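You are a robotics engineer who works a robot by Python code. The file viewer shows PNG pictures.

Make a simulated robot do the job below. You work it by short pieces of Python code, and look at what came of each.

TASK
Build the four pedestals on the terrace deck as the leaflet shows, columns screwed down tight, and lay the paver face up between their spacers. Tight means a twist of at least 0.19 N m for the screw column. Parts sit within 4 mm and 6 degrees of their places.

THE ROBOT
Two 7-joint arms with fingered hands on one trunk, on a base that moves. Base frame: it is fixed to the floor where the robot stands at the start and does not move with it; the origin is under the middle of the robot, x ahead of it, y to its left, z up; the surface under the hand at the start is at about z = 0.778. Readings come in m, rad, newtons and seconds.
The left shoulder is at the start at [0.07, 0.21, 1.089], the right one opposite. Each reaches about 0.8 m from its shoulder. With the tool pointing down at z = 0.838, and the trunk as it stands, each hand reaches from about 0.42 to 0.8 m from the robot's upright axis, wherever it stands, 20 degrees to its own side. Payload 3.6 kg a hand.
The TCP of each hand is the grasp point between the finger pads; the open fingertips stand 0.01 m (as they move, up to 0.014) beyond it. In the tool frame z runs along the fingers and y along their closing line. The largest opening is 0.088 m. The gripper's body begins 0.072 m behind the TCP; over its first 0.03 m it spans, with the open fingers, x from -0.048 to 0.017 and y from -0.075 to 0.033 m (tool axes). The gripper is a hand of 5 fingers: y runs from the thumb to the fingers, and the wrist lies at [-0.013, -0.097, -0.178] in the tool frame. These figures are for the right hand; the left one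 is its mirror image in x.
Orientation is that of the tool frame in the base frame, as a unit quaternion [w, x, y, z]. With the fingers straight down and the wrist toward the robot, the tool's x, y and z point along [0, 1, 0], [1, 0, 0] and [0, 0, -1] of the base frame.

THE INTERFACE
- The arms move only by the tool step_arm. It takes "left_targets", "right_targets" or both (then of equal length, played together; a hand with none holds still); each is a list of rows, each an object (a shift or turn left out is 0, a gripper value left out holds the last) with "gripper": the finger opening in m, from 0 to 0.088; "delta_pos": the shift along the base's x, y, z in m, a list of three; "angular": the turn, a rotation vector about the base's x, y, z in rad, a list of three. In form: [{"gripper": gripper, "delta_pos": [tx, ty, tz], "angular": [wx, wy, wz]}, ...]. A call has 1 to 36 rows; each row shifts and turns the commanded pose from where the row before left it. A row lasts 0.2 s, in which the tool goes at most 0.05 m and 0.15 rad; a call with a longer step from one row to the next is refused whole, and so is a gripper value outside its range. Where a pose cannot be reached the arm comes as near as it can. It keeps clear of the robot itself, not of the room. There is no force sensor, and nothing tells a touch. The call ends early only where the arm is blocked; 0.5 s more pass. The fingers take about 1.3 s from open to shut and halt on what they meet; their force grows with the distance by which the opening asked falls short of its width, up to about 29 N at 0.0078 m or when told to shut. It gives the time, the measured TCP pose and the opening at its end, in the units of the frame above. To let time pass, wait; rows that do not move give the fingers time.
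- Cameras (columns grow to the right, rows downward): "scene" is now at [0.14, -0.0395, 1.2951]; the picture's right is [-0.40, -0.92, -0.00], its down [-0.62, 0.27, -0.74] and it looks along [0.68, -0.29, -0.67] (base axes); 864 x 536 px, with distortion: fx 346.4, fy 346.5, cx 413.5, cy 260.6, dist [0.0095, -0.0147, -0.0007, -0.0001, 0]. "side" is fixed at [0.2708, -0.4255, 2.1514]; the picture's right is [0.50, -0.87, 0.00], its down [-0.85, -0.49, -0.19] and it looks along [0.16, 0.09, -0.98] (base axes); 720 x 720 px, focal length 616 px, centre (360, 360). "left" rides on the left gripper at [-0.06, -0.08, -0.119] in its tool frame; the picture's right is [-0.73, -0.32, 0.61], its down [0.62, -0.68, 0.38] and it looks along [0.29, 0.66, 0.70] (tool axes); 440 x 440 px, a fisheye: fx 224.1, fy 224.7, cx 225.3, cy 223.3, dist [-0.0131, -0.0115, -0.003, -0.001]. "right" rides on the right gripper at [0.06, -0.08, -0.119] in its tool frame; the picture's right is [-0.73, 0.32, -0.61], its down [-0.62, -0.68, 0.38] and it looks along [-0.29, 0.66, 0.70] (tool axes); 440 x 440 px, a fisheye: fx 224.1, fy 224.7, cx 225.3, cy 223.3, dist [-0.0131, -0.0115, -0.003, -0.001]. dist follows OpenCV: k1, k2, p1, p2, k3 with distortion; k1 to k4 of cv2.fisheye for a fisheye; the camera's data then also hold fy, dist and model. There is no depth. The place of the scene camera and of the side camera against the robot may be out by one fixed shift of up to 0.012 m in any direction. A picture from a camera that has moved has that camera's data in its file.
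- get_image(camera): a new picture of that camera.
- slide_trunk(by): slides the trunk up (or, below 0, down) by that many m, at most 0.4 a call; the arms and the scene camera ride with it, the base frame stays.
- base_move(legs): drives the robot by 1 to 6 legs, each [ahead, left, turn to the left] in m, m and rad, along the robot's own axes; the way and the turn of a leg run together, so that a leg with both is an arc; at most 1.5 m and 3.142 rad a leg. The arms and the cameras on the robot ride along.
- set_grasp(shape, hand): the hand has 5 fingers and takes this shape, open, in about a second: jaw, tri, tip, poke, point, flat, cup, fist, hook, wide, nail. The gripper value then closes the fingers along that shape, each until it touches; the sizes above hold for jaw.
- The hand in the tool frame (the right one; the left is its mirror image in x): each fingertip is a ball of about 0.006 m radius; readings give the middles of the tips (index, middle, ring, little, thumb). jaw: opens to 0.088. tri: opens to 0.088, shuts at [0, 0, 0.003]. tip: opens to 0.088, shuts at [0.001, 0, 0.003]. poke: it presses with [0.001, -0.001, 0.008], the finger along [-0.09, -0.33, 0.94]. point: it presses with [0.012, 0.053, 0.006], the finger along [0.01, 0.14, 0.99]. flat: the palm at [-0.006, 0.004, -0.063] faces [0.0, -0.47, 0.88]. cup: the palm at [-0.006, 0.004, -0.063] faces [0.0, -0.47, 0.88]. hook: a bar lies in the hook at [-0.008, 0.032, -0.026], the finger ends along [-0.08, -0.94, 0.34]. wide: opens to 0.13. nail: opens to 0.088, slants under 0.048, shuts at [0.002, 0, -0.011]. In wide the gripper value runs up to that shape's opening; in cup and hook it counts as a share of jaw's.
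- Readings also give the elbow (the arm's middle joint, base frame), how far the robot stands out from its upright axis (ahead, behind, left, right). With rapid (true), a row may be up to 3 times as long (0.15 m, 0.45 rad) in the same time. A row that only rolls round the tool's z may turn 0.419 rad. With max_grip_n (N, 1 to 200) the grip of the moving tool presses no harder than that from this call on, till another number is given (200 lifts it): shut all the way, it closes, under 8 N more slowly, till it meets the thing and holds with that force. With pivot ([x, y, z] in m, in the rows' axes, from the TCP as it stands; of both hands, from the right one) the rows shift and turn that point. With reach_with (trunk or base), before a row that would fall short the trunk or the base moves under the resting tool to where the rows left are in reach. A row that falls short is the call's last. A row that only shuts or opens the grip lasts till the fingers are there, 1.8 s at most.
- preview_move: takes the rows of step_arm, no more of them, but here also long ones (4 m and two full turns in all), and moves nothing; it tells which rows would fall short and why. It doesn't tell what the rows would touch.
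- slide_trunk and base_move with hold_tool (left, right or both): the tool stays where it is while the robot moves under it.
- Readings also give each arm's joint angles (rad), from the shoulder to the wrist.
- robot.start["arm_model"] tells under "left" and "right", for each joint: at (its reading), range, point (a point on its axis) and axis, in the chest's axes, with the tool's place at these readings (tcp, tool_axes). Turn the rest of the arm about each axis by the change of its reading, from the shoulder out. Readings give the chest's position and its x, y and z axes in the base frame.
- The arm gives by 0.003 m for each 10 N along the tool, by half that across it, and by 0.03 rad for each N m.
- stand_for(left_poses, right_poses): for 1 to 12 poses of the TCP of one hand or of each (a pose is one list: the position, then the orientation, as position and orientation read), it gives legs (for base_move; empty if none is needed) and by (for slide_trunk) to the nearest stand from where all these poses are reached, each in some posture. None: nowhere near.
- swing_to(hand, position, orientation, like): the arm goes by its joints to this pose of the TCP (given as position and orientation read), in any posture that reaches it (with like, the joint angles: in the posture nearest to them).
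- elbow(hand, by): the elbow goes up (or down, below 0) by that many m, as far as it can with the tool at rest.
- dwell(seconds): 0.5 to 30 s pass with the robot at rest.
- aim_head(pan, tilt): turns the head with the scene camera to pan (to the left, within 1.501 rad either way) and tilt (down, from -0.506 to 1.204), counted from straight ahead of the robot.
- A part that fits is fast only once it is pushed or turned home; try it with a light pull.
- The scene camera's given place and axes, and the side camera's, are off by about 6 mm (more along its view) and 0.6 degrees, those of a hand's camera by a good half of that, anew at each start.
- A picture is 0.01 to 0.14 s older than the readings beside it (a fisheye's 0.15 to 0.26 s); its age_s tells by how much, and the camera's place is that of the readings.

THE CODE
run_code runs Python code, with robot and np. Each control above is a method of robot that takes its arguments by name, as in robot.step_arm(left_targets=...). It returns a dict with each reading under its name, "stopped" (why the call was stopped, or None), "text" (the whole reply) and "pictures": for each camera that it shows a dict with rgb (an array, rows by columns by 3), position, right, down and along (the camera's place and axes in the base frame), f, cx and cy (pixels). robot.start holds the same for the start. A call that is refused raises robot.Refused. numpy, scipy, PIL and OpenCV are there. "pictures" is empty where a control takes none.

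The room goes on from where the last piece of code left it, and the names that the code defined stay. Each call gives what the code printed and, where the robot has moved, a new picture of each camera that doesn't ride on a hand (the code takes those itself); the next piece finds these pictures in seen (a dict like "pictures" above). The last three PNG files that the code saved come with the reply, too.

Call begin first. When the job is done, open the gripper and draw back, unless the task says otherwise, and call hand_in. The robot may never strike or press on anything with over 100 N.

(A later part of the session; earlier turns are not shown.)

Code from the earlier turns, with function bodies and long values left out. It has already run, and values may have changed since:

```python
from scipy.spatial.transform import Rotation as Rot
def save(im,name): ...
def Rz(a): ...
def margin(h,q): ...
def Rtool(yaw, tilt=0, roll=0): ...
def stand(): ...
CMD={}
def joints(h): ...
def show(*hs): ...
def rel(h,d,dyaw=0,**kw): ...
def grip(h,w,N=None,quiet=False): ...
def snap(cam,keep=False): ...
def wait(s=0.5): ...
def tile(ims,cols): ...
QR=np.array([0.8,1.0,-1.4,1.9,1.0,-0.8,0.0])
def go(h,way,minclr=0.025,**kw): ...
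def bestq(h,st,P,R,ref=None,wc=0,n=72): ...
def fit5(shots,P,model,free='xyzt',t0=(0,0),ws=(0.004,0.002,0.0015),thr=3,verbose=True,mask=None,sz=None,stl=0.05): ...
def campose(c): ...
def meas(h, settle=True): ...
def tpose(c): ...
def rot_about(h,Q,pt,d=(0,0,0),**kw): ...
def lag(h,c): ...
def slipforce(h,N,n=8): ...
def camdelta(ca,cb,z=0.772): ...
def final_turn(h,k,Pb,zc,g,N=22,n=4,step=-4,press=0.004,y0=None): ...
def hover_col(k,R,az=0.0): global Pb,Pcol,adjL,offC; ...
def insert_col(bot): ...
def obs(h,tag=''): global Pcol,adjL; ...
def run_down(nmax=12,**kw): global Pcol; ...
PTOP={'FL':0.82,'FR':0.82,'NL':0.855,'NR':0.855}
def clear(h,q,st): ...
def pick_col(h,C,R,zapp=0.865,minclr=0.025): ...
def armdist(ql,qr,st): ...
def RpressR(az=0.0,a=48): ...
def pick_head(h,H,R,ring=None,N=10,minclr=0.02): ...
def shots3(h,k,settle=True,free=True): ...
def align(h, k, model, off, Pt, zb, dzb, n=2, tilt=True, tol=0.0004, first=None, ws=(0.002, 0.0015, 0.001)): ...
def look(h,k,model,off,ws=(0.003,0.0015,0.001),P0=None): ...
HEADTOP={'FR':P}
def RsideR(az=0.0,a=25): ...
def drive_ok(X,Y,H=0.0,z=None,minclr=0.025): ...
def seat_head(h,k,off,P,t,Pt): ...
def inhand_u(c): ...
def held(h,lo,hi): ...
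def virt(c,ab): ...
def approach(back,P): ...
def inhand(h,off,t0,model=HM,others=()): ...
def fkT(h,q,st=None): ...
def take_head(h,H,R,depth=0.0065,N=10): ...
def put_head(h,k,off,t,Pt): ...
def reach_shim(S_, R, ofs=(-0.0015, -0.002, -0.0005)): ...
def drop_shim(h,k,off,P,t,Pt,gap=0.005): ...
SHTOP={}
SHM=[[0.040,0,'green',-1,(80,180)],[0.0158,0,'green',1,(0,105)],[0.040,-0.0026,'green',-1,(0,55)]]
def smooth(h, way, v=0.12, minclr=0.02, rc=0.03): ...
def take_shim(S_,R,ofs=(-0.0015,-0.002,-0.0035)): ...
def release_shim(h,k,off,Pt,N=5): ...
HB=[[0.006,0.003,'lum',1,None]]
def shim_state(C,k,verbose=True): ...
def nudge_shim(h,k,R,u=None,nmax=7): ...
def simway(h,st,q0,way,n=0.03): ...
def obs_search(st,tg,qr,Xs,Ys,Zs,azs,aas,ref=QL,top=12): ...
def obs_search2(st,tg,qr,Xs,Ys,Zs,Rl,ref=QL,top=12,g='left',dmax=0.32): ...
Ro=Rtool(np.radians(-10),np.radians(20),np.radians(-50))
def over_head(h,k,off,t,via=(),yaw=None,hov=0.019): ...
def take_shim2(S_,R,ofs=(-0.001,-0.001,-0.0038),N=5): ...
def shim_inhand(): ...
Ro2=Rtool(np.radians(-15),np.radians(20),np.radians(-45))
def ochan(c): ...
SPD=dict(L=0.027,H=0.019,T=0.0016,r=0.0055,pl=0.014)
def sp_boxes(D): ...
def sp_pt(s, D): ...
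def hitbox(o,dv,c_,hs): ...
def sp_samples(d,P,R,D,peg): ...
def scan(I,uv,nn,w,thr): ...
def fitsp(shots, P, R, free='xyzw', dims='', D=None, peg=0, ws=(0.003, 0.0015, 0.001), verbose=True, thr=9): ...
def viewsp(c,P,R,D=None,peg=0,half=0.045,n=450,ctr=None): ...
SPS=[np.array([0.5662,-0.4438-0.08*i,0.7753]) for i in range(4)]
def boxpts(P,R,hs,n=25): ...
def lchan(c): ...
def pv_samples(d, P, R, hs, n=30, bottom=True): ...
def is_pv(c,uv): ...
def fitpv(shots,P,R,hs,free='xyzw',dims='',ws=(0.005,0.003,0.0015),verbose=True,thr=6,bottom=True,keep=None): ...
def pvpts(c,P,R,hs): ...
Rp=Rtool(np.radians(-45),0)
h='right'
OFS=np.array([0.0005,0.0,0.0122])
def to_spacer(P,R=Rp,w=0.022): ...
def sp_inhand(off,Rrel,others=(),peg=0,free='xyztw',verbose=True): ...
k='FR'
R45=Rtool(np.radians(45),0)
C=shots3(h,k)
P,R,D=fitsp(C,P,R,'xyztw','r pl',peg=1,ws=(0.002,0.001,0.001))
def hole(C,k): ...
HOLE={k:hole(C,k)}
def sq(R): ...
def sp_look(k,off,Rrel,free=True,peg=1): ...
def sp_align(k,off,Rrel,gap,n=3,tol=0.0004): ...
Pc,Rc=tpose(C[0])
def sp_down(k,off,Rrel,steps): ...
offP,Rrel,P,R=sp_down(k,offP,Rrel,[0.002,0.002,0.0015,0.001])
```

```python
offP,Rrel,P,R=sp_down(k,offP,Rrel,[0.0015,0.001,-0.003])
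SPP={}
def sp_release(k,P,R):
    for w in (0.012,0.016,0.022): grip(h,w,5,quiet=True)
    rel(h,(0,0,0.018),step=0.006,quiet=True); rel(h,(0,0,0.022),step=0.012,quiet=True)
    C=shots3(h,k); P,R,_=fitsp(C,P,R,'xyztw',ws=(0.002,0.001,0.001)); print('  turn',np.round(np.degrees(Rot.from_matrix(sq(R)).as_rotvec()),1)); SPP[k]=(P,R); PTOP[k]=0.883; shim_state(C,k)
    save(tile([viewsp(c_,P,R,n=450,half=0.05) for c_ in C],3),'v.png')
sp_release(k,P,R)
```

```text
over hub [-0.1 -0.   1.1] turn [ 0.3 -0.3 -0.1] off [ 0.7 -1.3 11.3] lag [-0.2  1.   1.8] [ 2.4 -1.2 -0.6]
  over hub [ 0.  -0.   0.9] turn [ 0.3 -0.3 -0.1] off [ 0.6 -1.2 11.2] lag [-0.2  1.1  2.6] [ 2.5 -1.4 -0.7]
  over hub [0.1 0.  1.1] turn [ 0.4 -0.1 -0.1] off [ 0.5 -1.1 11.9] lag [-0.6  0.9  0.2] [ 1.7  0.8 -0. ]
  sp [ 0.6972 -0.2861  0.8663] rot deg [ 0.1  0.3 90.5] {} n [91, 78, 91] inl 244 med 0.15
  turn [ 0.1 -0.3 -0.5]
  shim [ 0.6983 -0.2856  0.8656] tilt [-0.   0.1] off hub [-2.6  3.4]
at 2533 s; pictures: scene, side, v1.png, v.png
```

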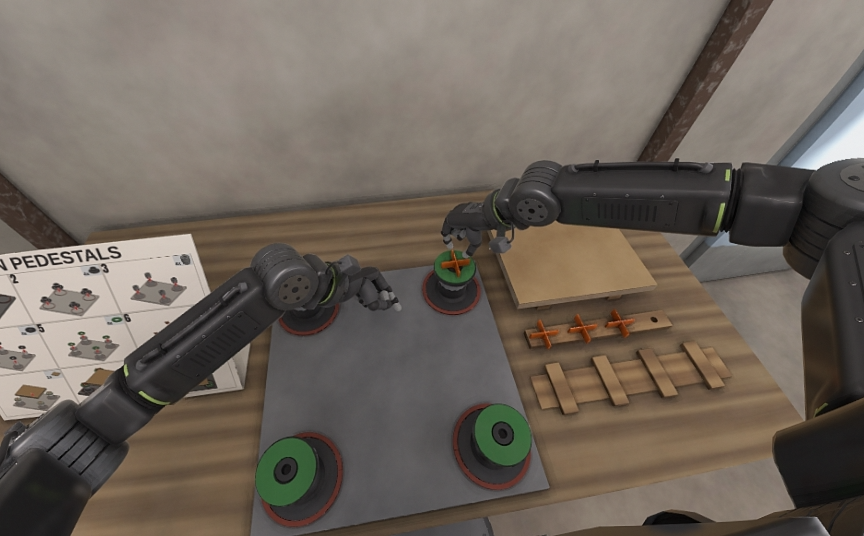

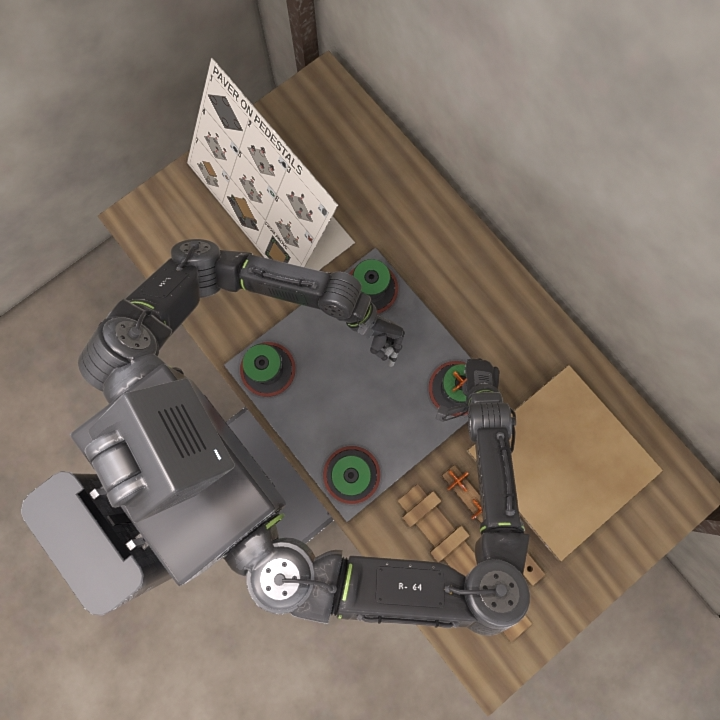

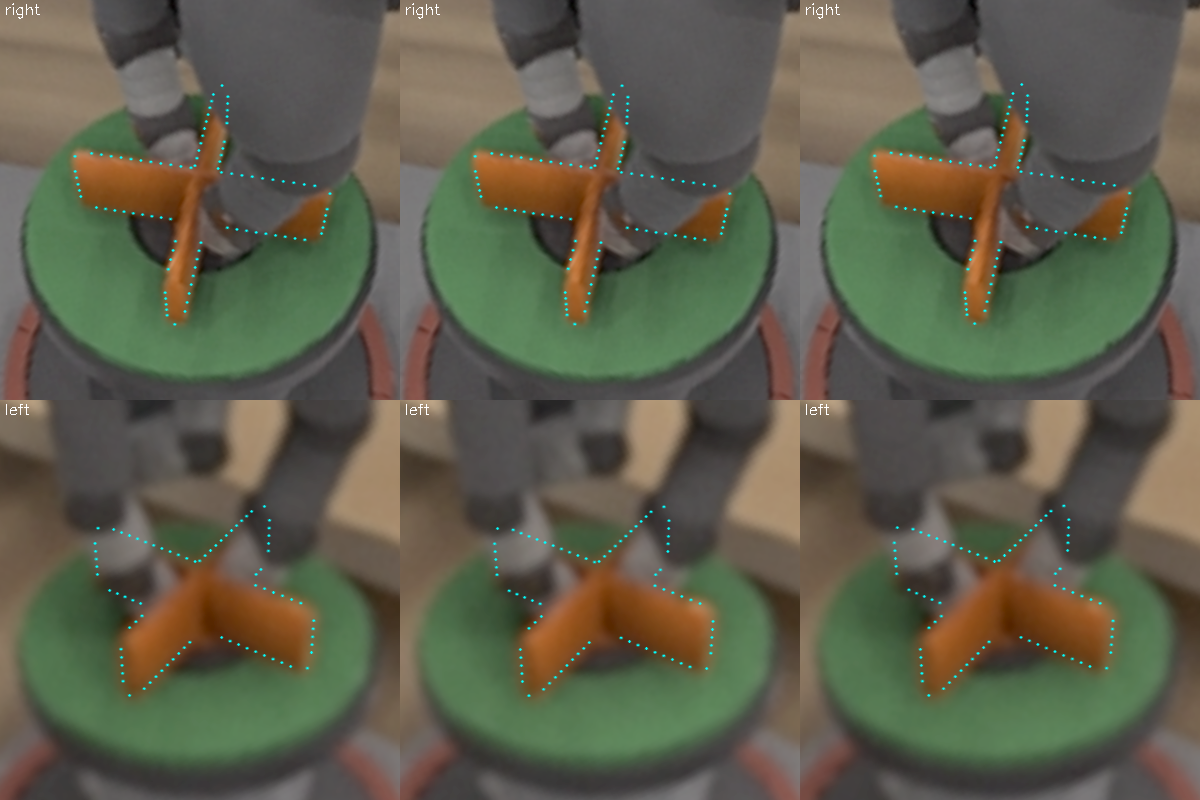

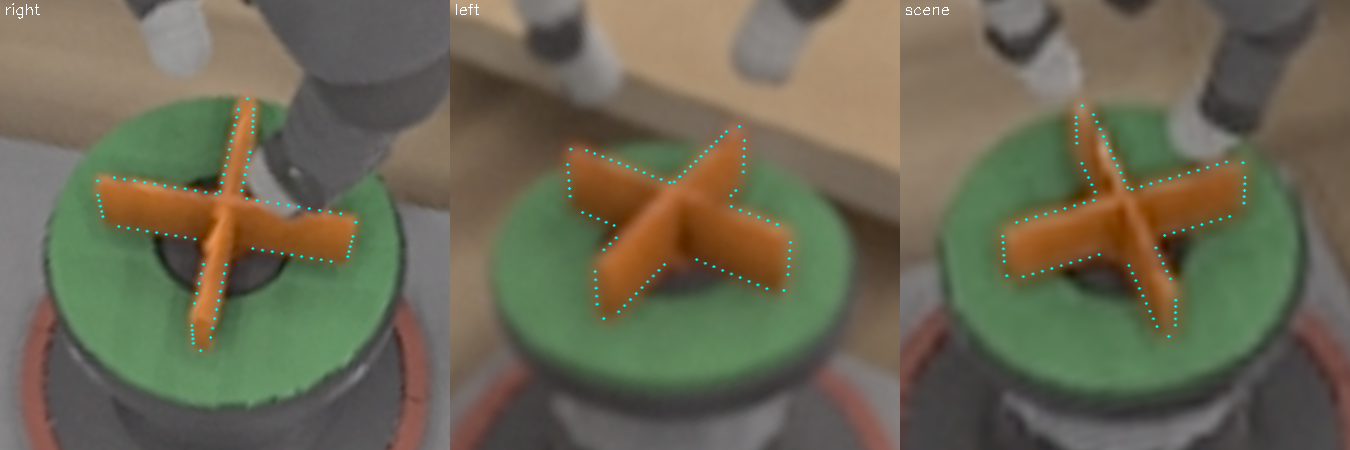

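```python
smooth('right',[((0.64,-0.40,0.92),Rtool(np.radians(20),0)),((0.58,-0.56,0.90),Rtool(np.radians(-25),0))],v=0.15)
go('left',[((0.56,-0.08,0.93),Ro2),((0.52,0.04,0.93),Ro),((0.52,0.06,0.90),Ro)]); meas('left')
def take_spacer(P0,R=Rp):
    P,Rs_=to_spacer(P0,R); c=snap(h); Pc,Rc=campose(c); o=Rc.T@(P-Pc)
    if o[2]>0.0128: rel(h,(0,0,-min(0.002,o[2]-0.0118)),quiet=True)
    assert np.hypot(o[0]-0.0005,o[1])<0.002
    grip(h,0.0,5,quiet=True); wait(); Rrel=R.T@Rs_; ims=[]
    off,Rrel,im=sp_inhand(OFS,Rrel); ims.append(im)
    rel(h,(0,0,0.006),step=0.003,quiet=True); wait(); off,Rrel,im=sp_inhand(off,Rrel); ims.append(im)
    rel(h,(0,0,0.010),step=0.004,quiet=True); wait(); off,Rrel,im=sp_inhand(off,Rrel); ims.append(im)
    wait(2.5); off,Rrel,im=sp_inhand(off,Rrel); ims.append(im)
    save(tile(ims,4),'v1.png'); return off,Rrel
offP,Rrel=take_spacer(SPS[2])
```

```text
L [0.5197 0.0602 0.9   ] ypr [-10.1  20.1 -49.9] w 0.0001 err mm [-0.3  0.2  0. ] mrad [ 1  2 -2] q [ 0.16  1.31 -0.69  2.1   1.66 -0.61  0.61] clr [0.048 0.149 0.113]
  sp [ 0.5664 -0.604   0.7753] rot deg [ 0.   0.  -0.5] {} n [83] inl 82 med 0.18
  sp [ 0.566  -0.6005  0.7766] rot deg [ 0.   0.  -0.5] {} n [74] inl 66 med 0.18
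  sp [ 0.566  -0.6023  0.7774] rot deg [ 0.   0.  -0.3] {} n [60] inl 55 med 0.16
  to go [-0.1 -0.6 -4. ]
  sp [ 0.5661 -0.6034  0.775 ] rot deg [ 0.   0.  -0.2] {} n [61] inl 52 med 0.23
  rel [-0.1  1.6 13.4] yaw [-44.8  -0.1   0.3] lag [-0.6 -0.3 -0.7] [ 1.4  2.4 -0.1] [[-0.0003, 0.0179, 0.0026], [0.0004, -0.0178, 0.0021]]
  in hand [ 0.8 -0.6 12. ] rot [-0.3  1.5  3.2] w 0.0039 [[0.9, 9.5, 4.1], [0.6, -10.0, 2.4]]
  in hand [ 0.1 -0.3 13. ] rot [-5.1 -0.   1.8] w 0.0038 [[0.9, 9.5, 4.1], [0.3, -11.2, 3.1]]
  in hand [ 0.7 -1.5 12.2] rot [-1.7  1.1  1.4] w 0.0039 [[1.1, 7.0, 4.3], [0.3, -11.2, 3.1]]
  in hand [ 0.5 -1.3 12.6] rot [-1.7  1.2  1.4] w 0.0039 [[1.1, 7.0, 4.3], [0.3, -11.2, 3.1]]
at 2556 s; pictures: scene, side, v.png, v1.png
```

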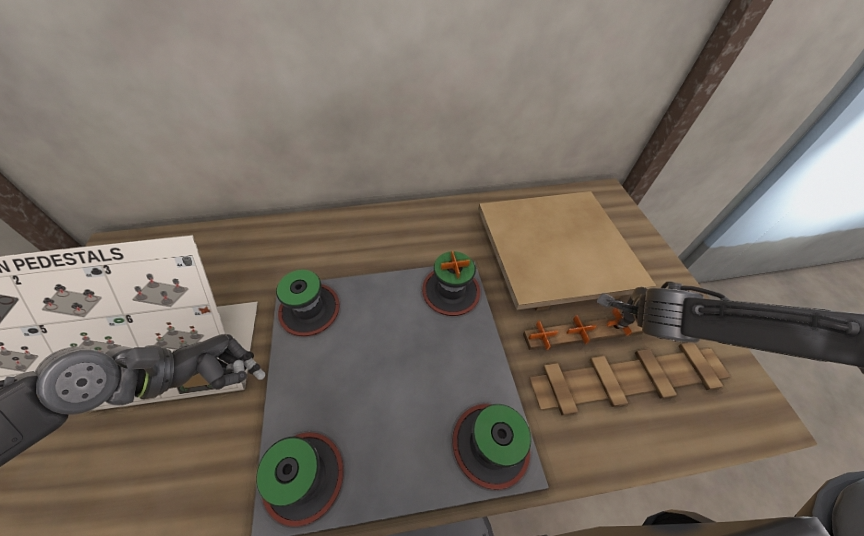

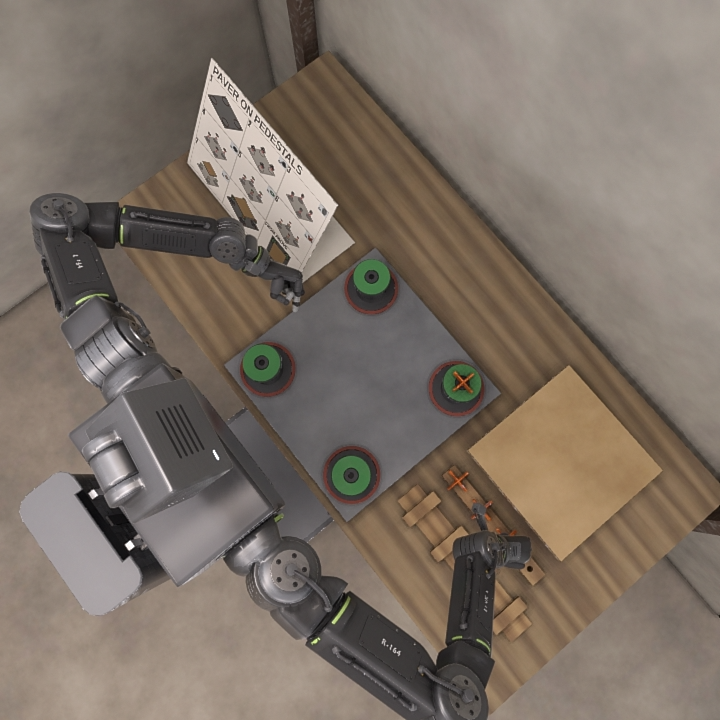

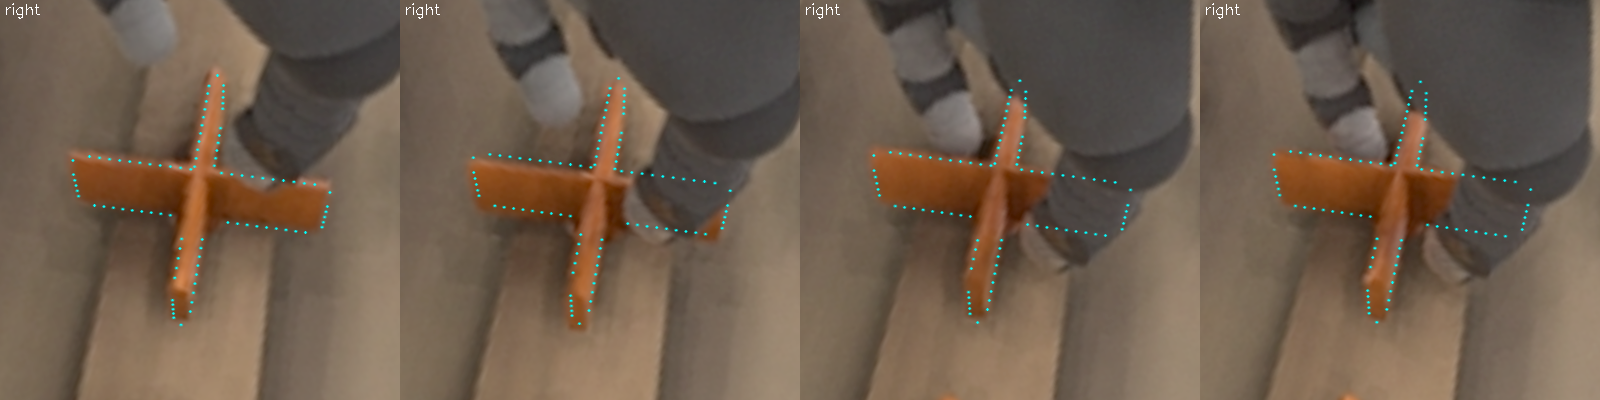

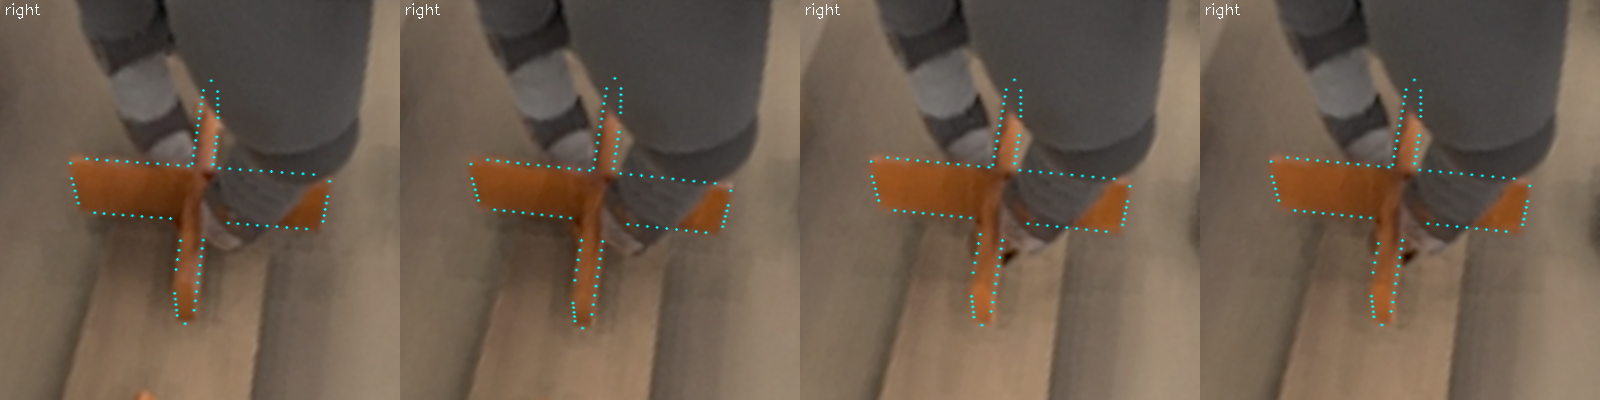

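```python
k='FL'; P0=CMD[h][0]; Pt=np.array([*HEADTOP[k][:2],0.865])
smooth(h,[((P0[0],P0[1],0.85),Rp),((0.57,-0.50,0.915),Rtool(np.radians(-20),0)),((0.58,-0.35,0.92),Rtool(np.radians(5),0)),((0.60,-0.15,0.92),Rtool(np.radians(30),0)),((Pt[0],Pt[1],0.915),R45)]); show(h)
C=shots3(h,k); HOLE[k]=hole(C,k); print(HOLE[k])
offP,Rrel=sp_align(k,offP,Rrel,0.008,n=1)
offP,Rrel=sp_align(k,offP,Rrel,0.002,n=3)
```

```text
R [0.6965 0.0168 0.9133] ypr [44.9 -0.1 -0.4] w 0.005 err mm [ 0.3 -0.5 -1.8] mrad [-3 -5  1] q [ 1.38  0.04 -1.74  1.31  1.   -0.81  0.72] clr [0.069 0.14  0.165]
[0.6974 0.0194 0.8652]
  peg to go [  2.    3.2 -20.1] turn [ 2.8  0.5 -1.8] off [ 0.4 -1.4 13. ]
  peg to go [-0.4 -0.7 -0.1] turn [-0.1 -0.7 -0.1] off [ 0.7 -1.6 12.7]
  peg to go [-0.3 -0.7 -6. ] turn [-0.1 -0.9 -0.1] off [ 0.7 -1.7 12.7]
  peg to go [0.4 0.1 0.1] turn [ 0.3 -0.2 -0.2] off [ 0.5 -1.5 13.1]
  peg to go [-0.5  0.3 -0.3] turn [ 0.4 -0.5  0.1] off [ 0.5 -1.4 13.2]
  peg to go [-0.3 -0.   0.3] turn [ 0.2 -0.3 -0.2] off [ 0.6 -1.5 13.1]
at 2570 s; pictures: scene, side, v.png
```

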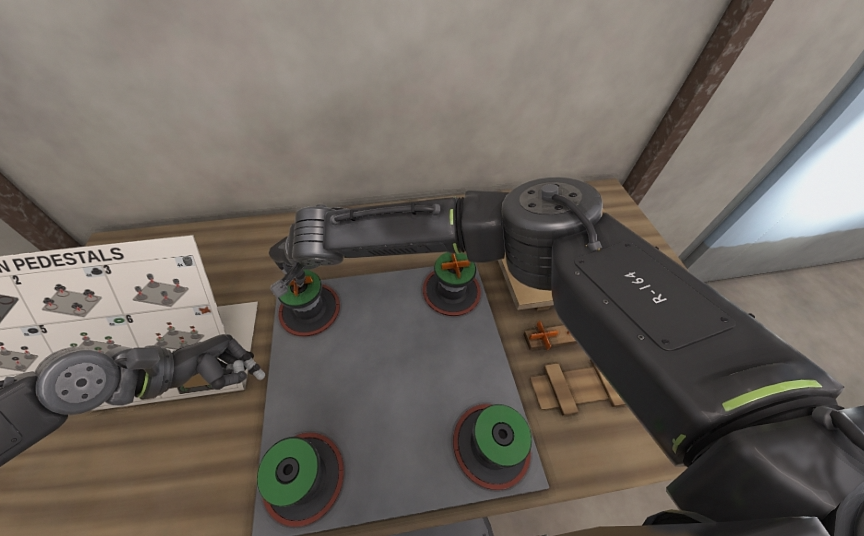

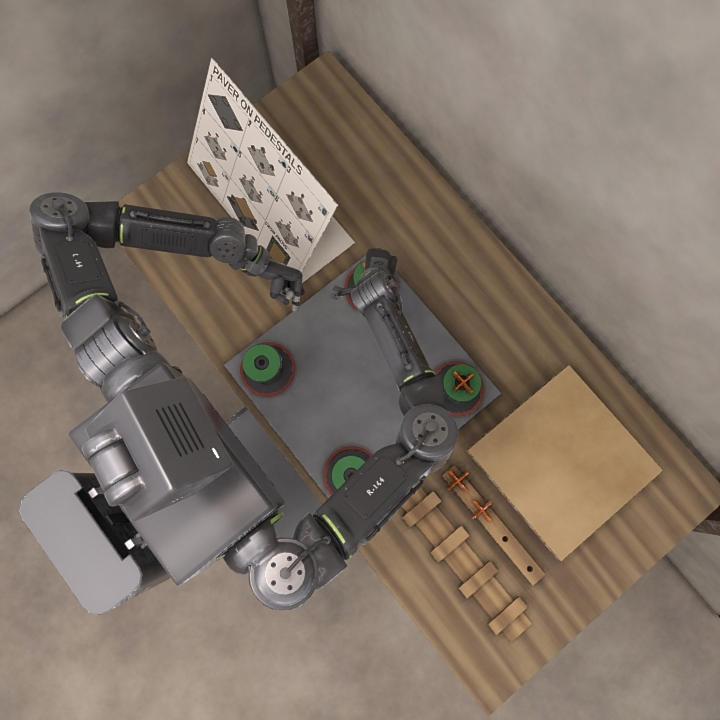

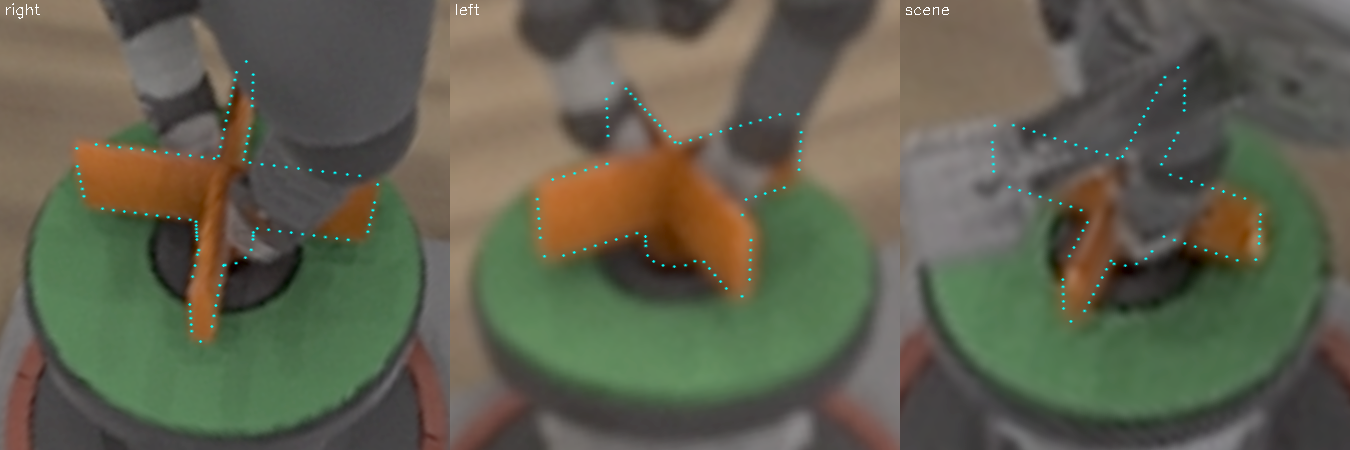

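```python
offP,Rrel,P,R=sp_down(k,offP,Rrel,[0.003,0.002])
assert (P-HOLE[k])[2]<0.0066
offP,Rrel,P,R=sp_down(k,offP,Rrel,[0.002,0.002,0.0015,0.0015])
```

```text
over hub [0.1 0.2 7.3] turn [-0.3 -0.3 -0.1] off [ 0.7 -1.4 13.2] lag [1.2 0.1 0.2] [ 0.7  0.2 -1. ]
  over hub [0.4 0.3 5. ] turn [ 1.  -1.9 -0.1] off [ 0.7 -2.  13. ] lag [1.4 0.6 0.1] [ 1.1  0.6 -0.3]
  over hub [ 0.3 -0.2  3.4] turn [-0.2 -0.8 -0. ] off [ 0.7 -1.6 12.9] lag [ 0.9 -0.3 -0.1] [ 1.7  1.3 -0.6]
  over hub [-0.1 -0.3  1.9] turn [-0.4 -0.7 -0.1] off [ 1.  -1.9 12.4] lag [-0.6 -0.4  0.1] [1.3 2.4 0.5]
  over hub [0.  0.3 0.2] turn [ 0.3 -1.  -0.1] off [ 0.7 -1.8 12.7] lag [-0.3  1.   0.3] [ 2.   1.5 -0.8]
  over hub [-0.3 -0.1  1.1] turn [ 0.7 -0.2 -0.1] off [ 0.6 -2.  11.6] lag [-0.4  0.6  1.5] [ 2.4  0.8 -0.9]
at 2576 s; pictures: scene, side, v1.png
```

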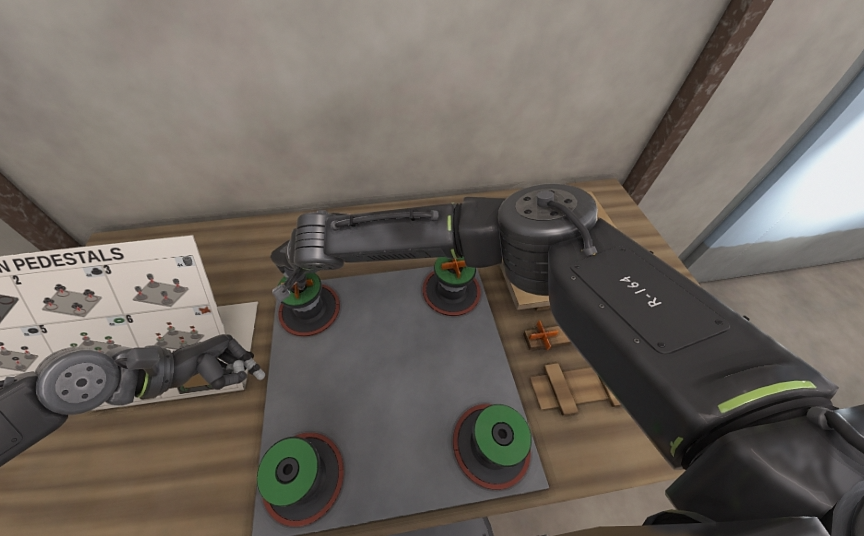

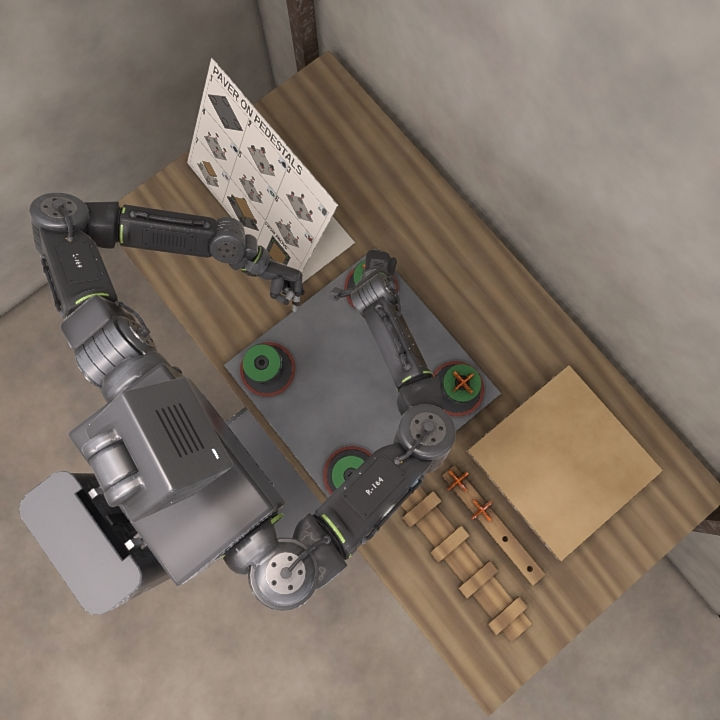

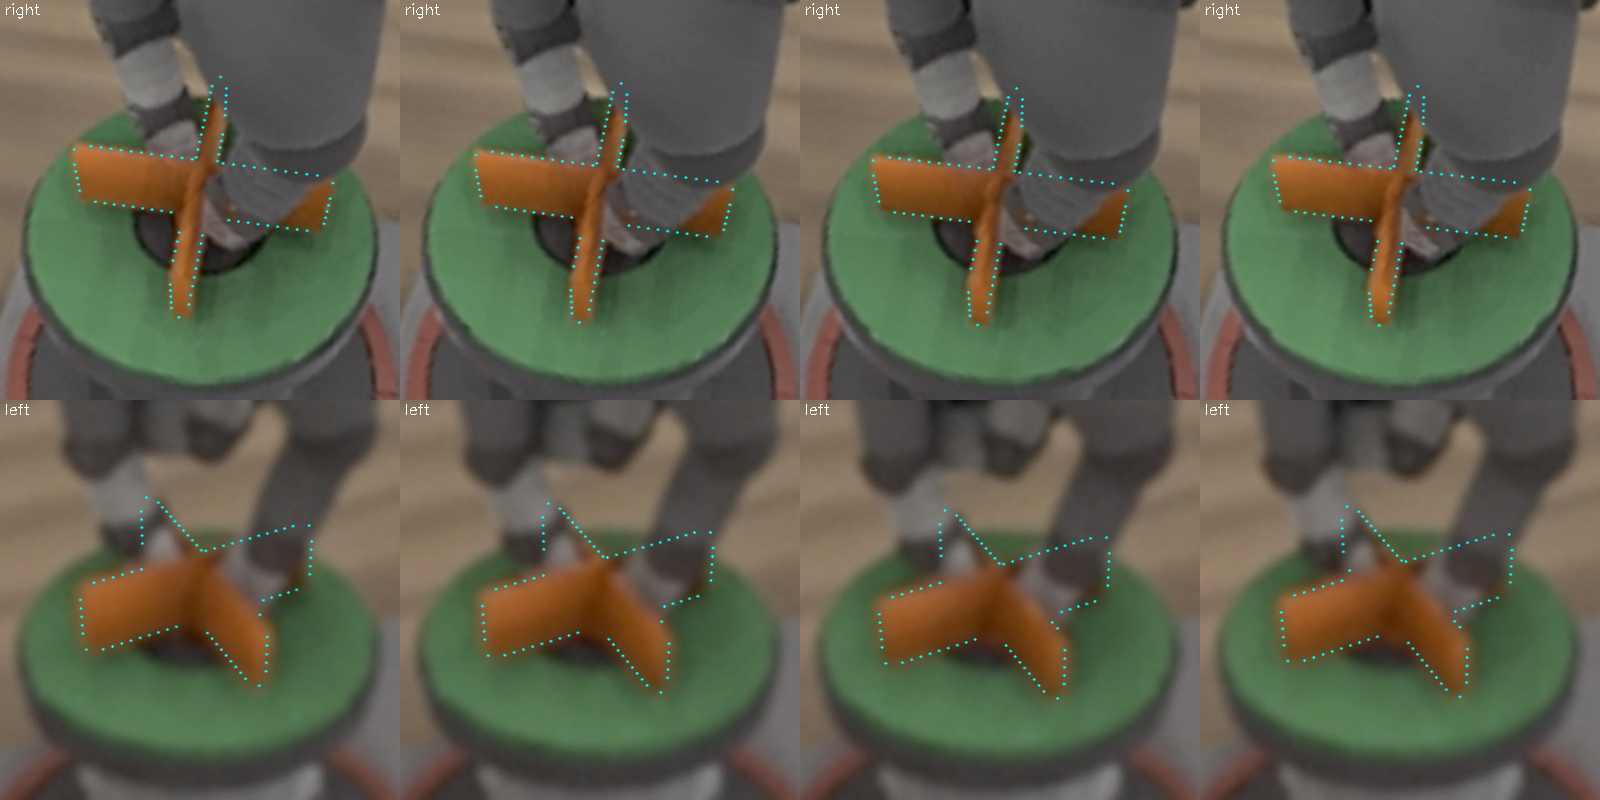

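```python
offP,Rrel,P,R=sp_down(k,offP,Rrel,[0.0015,-0.006])
C=shots3(h,k,free=False); P_,t_=fit5(C,SHTOP[k],SHM,ws=(0.003,0.0015,0.001))
offP,Rrel,P,R=sp_down(k,offP,Rrel,[0.003,0.003,-0.0025])
sp_release(k,P,R)
```

```text
over hub [-0.3  0.1  0.8] turn [ 0.5 -0.6 -0.1] off [ 0.8 -1.7 11.4] lag [0.6 0.  2.2] [ 3.  -1.1  0.3]
  over hub [-0.5 -0.   2.5] turn [ 2.2 -1.6  0.3] off [ 0.7 -1.8 12.7] lag [-0.6 -0.5 -1. ] [ 1.6  1.8 -0.8]
  P [0.6981 0.0194 0.8666] tilt deg [-1.   0.6] n 215 inl 184 med 0.18
  over hub [-0.5 -0.1  0.7] turn [ 0.2 -1.  -0.3] off [ 1.  -1.9 12.4] lag [ 0.  -1.4  0.8] [ 1.8 -0.9 -0.6]
  over hub [-0.4 -0.2  0.8] turn [ 0.6 -0.9 -0.1] off [ 1.  -2.1 10.9] lag [-0.2 -0.3  1.4] [ 2.2  2.  -0.5]
  over hub [-0.5  0.2  0.9] turn [ 0.5 -0.6  0.2] off [ 0.9 -1.8 11.5] lag [-0.6  0.   0.3] [1.5 0.8 0.2]
  sp [0.6971 0.0196 0.8661] rot deg [ 0.4  1.1 90. ] {} n [94, 76, 71] inl 230 med 0.15
  turn [ 0.5 -0.9  0. ]
  shim [0.6979 0.0196 0.8654] tilt [0.2 0.3] off hub [ 1.9 -0.5]
at 2589 s; pictures: scene, side, v1.png, v.png
```

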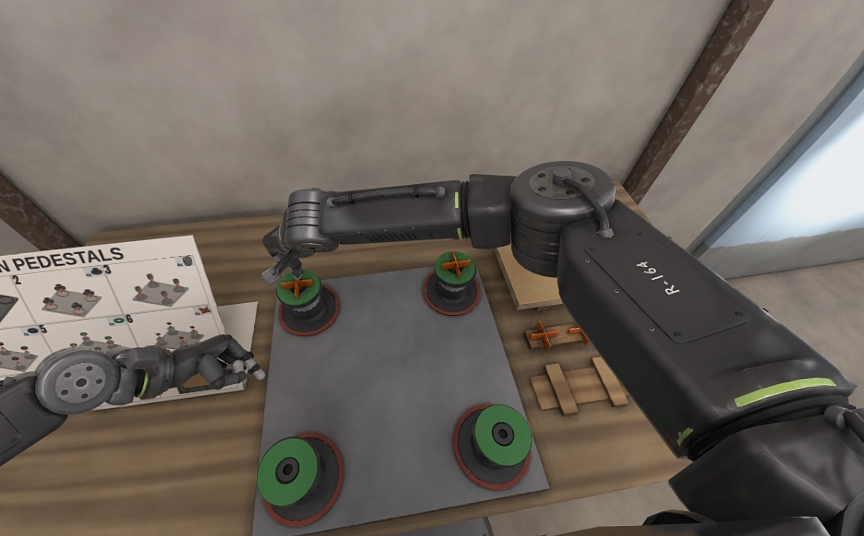

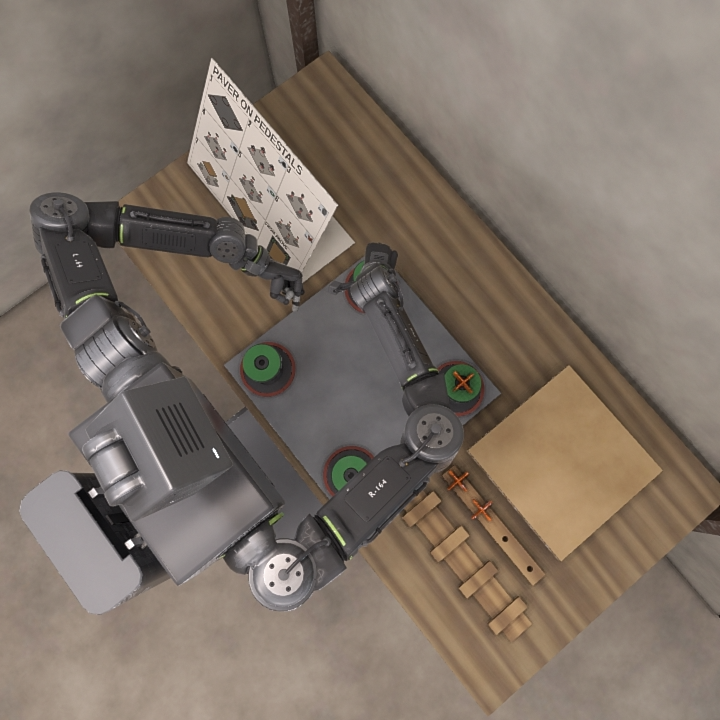

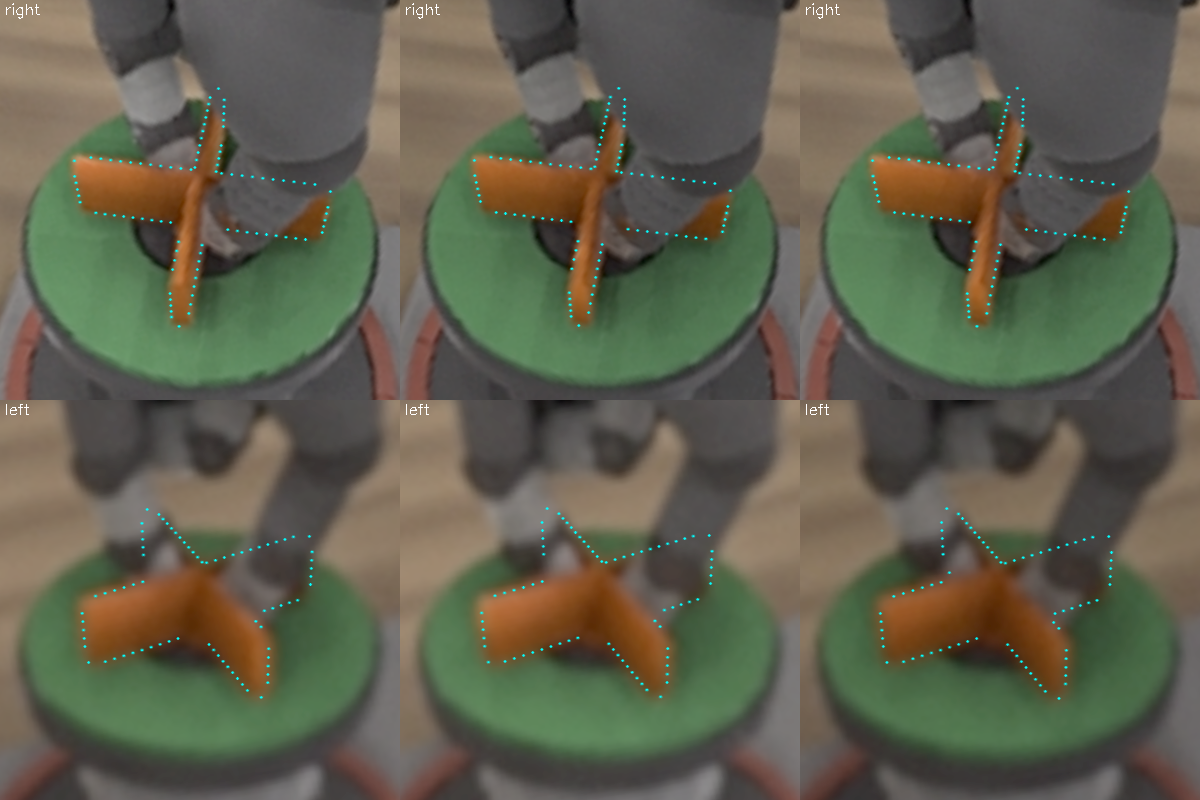

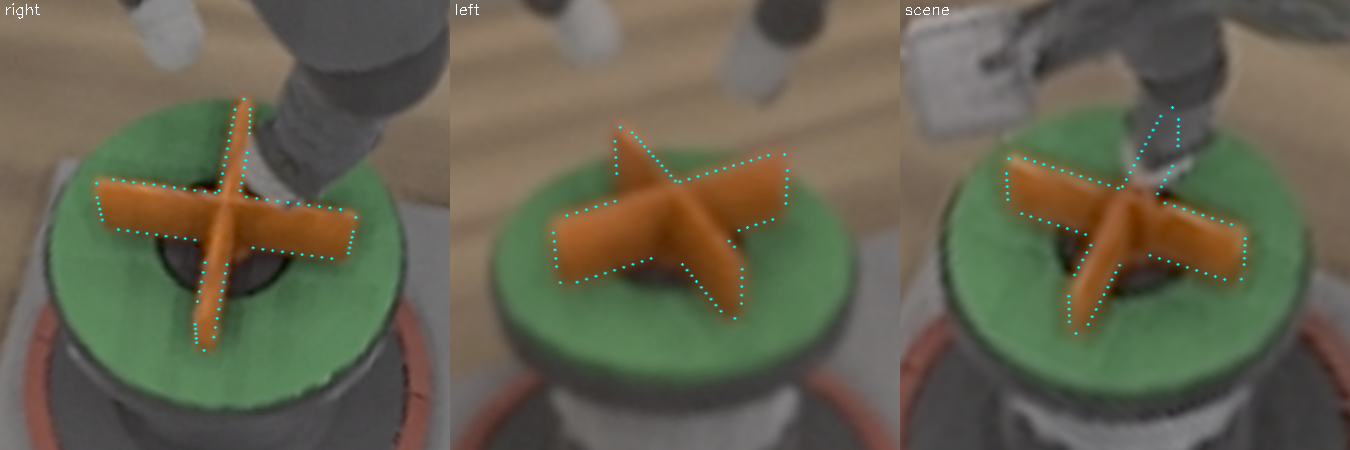

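```python
smooth('right',[((0.6975,0.0196,0.94),R45),((0.62,-0.15,0.96),Rtool(np.radians(30),0)),((0.66,-0.40,0.96),Rtool(0,0))],v=0.15)
go('left',[((0.52,0.08,0.99),Ro)])
drive_ok(-0.04,-0.19); show()
st=stand()
Rl=[((y,t_,r_),Rtool(np.radians(y),np.radians(t_),np.radians(r_))) for y in (-30,-10,10) for t_ in (0,20) for r_ in (-25,-50)]
for kk in ('NL','NR'):
    tg=np.array([*HEADTOP[kk][:2],0.87]); qr=bestq('right',st,tg+[0,0,0.01],R45,QR); print(kk,np.round(qr,2),margin('right',qr))
    out=obs_search2(st,tg,qr,[0.28,0.32,0.36],[round(tg[1]+d,3) for d in (0.11,0.14,0.17)],[0.90],Rl,ref=joints('left'),top=10)
```

```text
L [0.5199 0.0809 0.9881] ypr [-10.   19.7 -50.2] w 0.0001 err mm [-0.1  0.9 -1.9] mrad [-4 -5  0] q [ 0.2   1.55 -0.56  2.22  1.95 -0.63  0.58] clr [0.074 0.226 0.201]
drive clearance [0.074 0.19  0.201]
stand [-0.0394 -0.1905 -0.0005  1.2207] odo [-0.1066, -0.1627, -0.367]
L [0.3235 0.0197 0.9891] ypr [-10.1  19.6 -50.4] w 0.0001 err mm [ 0.3  0.6 -0.5] mrad [-2  1  0] q [ 0.2   1.55 -0.56  2.22  1.95 -0.64  0.58] clr [0.257 0.193 0.201]
R [ 0.4614 -0.4576  0.9597] ypr [ 0.6 -0.1  0.2] w 0.0224 err mm [1.5 0.9 0.1] mrad [ 0  0 -1] q [ 1.47  1.21 -1.74  2.09  0.82 -1.    1.12] clr [0.59  0.223 0.209]
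NL [ 1.15 -0.07 -1.65  1.46  0.65 -1.06  0.94] 0.32965357615061525
(0.239, 31, 0.36, np.float64(0.158), 0.9, (-10, 20, -25), 0.53, 0.133, 0.083, [0.43, 1.46, -0.8, 1.84, 1.72, -0.88, 0.23])
(0.244, 26, 0.36, np.float64(0.158), 0.9, (-30, 20, -25), 0.38, 0.133, 0.066, [0.89, 1.38, -1.23, 1.72, 1.87, -1.03, -0.17])
(0.246, 35, 0.32, np.float64(0.158), 0.9, (10, 20, -25), 0.42, 0.133, 0.103, [-0.0, 1.75, -0.63, 2.09, 1.53, -0.45, 0.8])
(0.248, 29, 0.36, np.float64(0.158), 0.9, (-10, 0, -25), 0.56, 0.137, 0.086, [0.73, 1.62, -1.32, 1.96, 2.0, -0.34, -0.16])
(0.251, 30, 0.28, np.float64(0.128), 0.9, (10, 20, -25), 0.24, 0.133, 0.081, [0.35, 1.77, -1.04, 2.27, 1.23, -0.45, 1.07])
(0.252, 30, 0.32, np.float64(0.158), 0.9, (-10, 20, -25), 0.54, 0.133, 0.095, [0.15, 1.62, -0.66, 1.97, 1.8, -0.71, 0.21])
(0.253, 34, 0.32, np.float64(0.158), 0.9, (10, 0, -25), 0.29, 0.138, 0.096, [-0.37, 1.98, -0.62, 2.22, 2.32, 0.35, -0.08])
(0.257, 26, 0.28, np.float64(0.128), 0.9, (-10, 20, -25), 0.35, 0.133, 0.091, [0.06, 1.75, -0.7, 2.16, 1.71, -0.52, 0.35])
(0.257, 26, 0.32, np.float64(0.158), 0.9, (-30, 20, -25), 0.4, 0.132, 0.078, [0.26, 1.47, -0.63, 1.86, 1.83, -1.01, -0.15])
(0.26, 24, 0.28, np.float64(0.128), 0.9, (-30, 20, -25), 0.45, 0.133, 0.076, [0.22, 1.6, -0.73, 2.06, 1.81, -0.83, -0.05])
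NR [ 0.84  0.89 -1.29  2.11  0.76 -0.94  0.47] 0.40576370485967894
(0.239, 31, 0.36, np.float64(-0.147), 0.9, (-10, 20, -25), 0.39, 0.13, 0.084, [1.13, 0.79, -1.55, 2.1, 0.97, -1.03, 1.43])
(0.245, 26, 0.36, np.float64(-0.147), 0.9, (-30, 20, -25), 0.53, 0.128, 0.066, [1.35, 0.75, -1.77, 1.98, 1.3, -0.84, 0.97])
(0.248, 29, 0.36, np.float64(-0.147), 0.9, (-10, 0, -25), 0.25, 0.123, 0.086, [0.38, 0.71, -0.88, 2.27, 0.44, -1.15, 1.12])
(0.253, 30, 0.32, np.float64(-0.147), 0.9, (-10, 20, -25), 0.22, 0.133, 0.095, [0.86, 0.81, -1.32, 2.24, 0.85, -1.19, 1.42])
(0.258, 26, 0.32, np.float64(-0.147), 0.9, (-30, 20, -25), 0.38, 0.133, 0.078, [1.12, 0.81, -1.55, 2.13, 1.14, -1.0, 1.03])
(0.26, 24, 0.28, np.float64(-0.177), 0.9, (-30, 20, -25), 0.28, 0.133, 0.076, [1.08, 0.74, -1.57, 2.24, 0.99, -1.06, 1.22])
(0.262, 22, 0.36, np.float64(-0.147), 0.9, (-30, 0, -25), 0.36, 0.112, 0.07, [0.44, 0.73, -0.84, 2.15, 0.85, -1.04, 0.64])
(0.264, 29, 0.36, np.float64(-0.147), 0.9, (10, 20, -50), 0.28, 0.097, 0.108, [0.27, 0.78, -0.81, 2.23, 0.57, -0.95, 1.67])
(0.264, 30, 0.36, np.float64(-0.147), 0.9, (10, 0, -50), 0.24, 0.097, 0.107, [-0.12, 0.54, -0.52, 2.28, 0.25, -0.83, 1.28])
(0.264, 31, 0.36, np.float64(-0.117), 0.9, (-30, 20, -25), 0.46, 0.122, 0.096, [1.16, 0.85, -1.55, 2.0, 1.3, -0.95, 0.83])
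at 2598 s; pictures: scene, side
```

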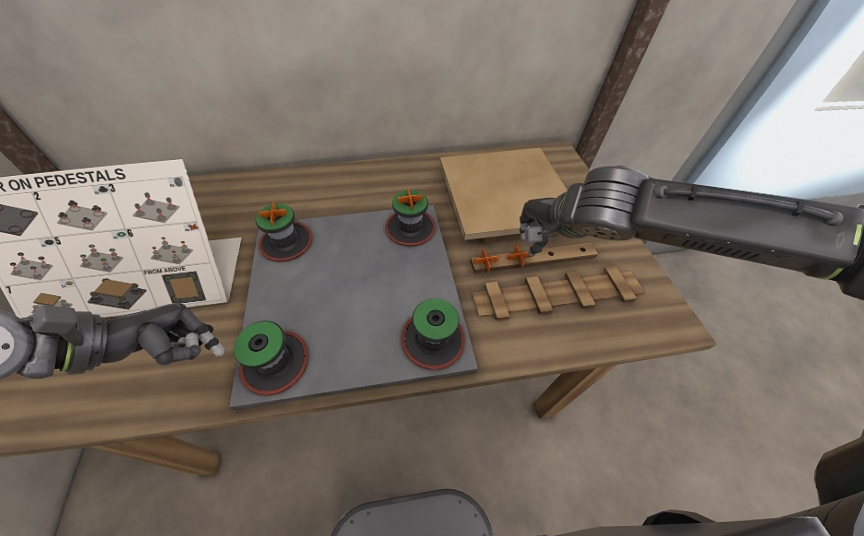

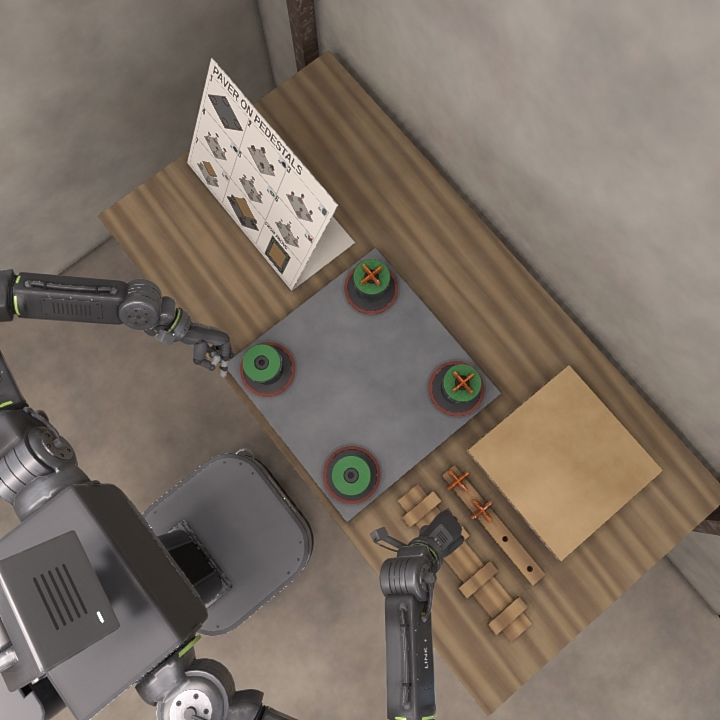

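```python
Ro3=Rtool(np.radians(-18),np.radians(20),np.radians(-30))
go('left',[((0.34,0.158,0.98),Ro3),((0.34,0.158,0.90),Ro3)]); meas('left')
go('right',[((0.55,-0.52,0.90),Rp)])
offP,Rrel=take_spacer(SPS[1])
```

```text
L [0.3403 0.1599 0.9012] ypr [-18.1  20.1 -30. ] w 0.0001 err mm [0.3 1.9 1.2] mrad [ 1  1 -2] q [ 0.19  1.46 -0.57  1.81  1.88 -0.94  0.  ] clr [0.184 0.197 0.13 ]
R [ 0.5492 -0.518   0.9018] ypr [-45.3   0.3   0.2] w 0.0224 err mm [-0.8  2.   1.8] mrad [ 6  2 -5] q [ 1.36  0.88 -1.71  1.56  0.77 -1.28  1.7 ] clr [0.539 0.197 0.15 ]
  sp [ 0.5652 -0.5221  0.7753] rot deg [ 0.   0.  -0.1] {} n [79] inl 77 med 0.15
  sp [ 0.5662 -0.5228  0.7756] rot deg [ 0.   0.  -0.3] {} n [69] inl 65 med 0.2
  sp [ 0.5648 -0.5218  0.7767] rot deg [ 0.   0.  -0.4] {} n [55] inl 50 med 0.17
  to go [ 0.6  1.3 -3.1]
  sp [ 0.5645 -0.5238  0.7757] rot deg [ 0.   0.  -0.6] {} n [56] inl 47 med 0.23
  rel [-0.8  0.7 12.9] yaw [-45.1  -0.1   0.3] lag [-0.9 -0.6 -0. ] [1.2 0.  1.5] [[-0.0004, 0.0168, 0.0031], [0.0006, -0.0179, 0.0032]]
  in hand [ 0.7  1.1 12.4] rot [0.5 0.8 0.4] w 0.0042 [[-0.9, 11.5, 3.6], [0.6, -8.3, 3.2]]
  in hand [ 0.4  0.8 11.9] rot [-2.2  2.1  0.5] w 0.0041 [[-0.9, 11.5, 3.6], [0.6, -8.3, 3.2]]
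  in hand [ 0.6  1.  12.4] rot [-1.4  1.3  0.1] w 0.0041 [[-0.9, 11.5, 3.6], [0.6, -8.3, 3.2]]
  in hand [ 0.6  1.  12.3] rot [-1.2  1.3  0.2] w 0.0041 [[-0.9, 11.5, 3.6], [0.6, -8.3, 3.2]]
at 2618 s; pictures: scene, side, v.png, v1.png
```

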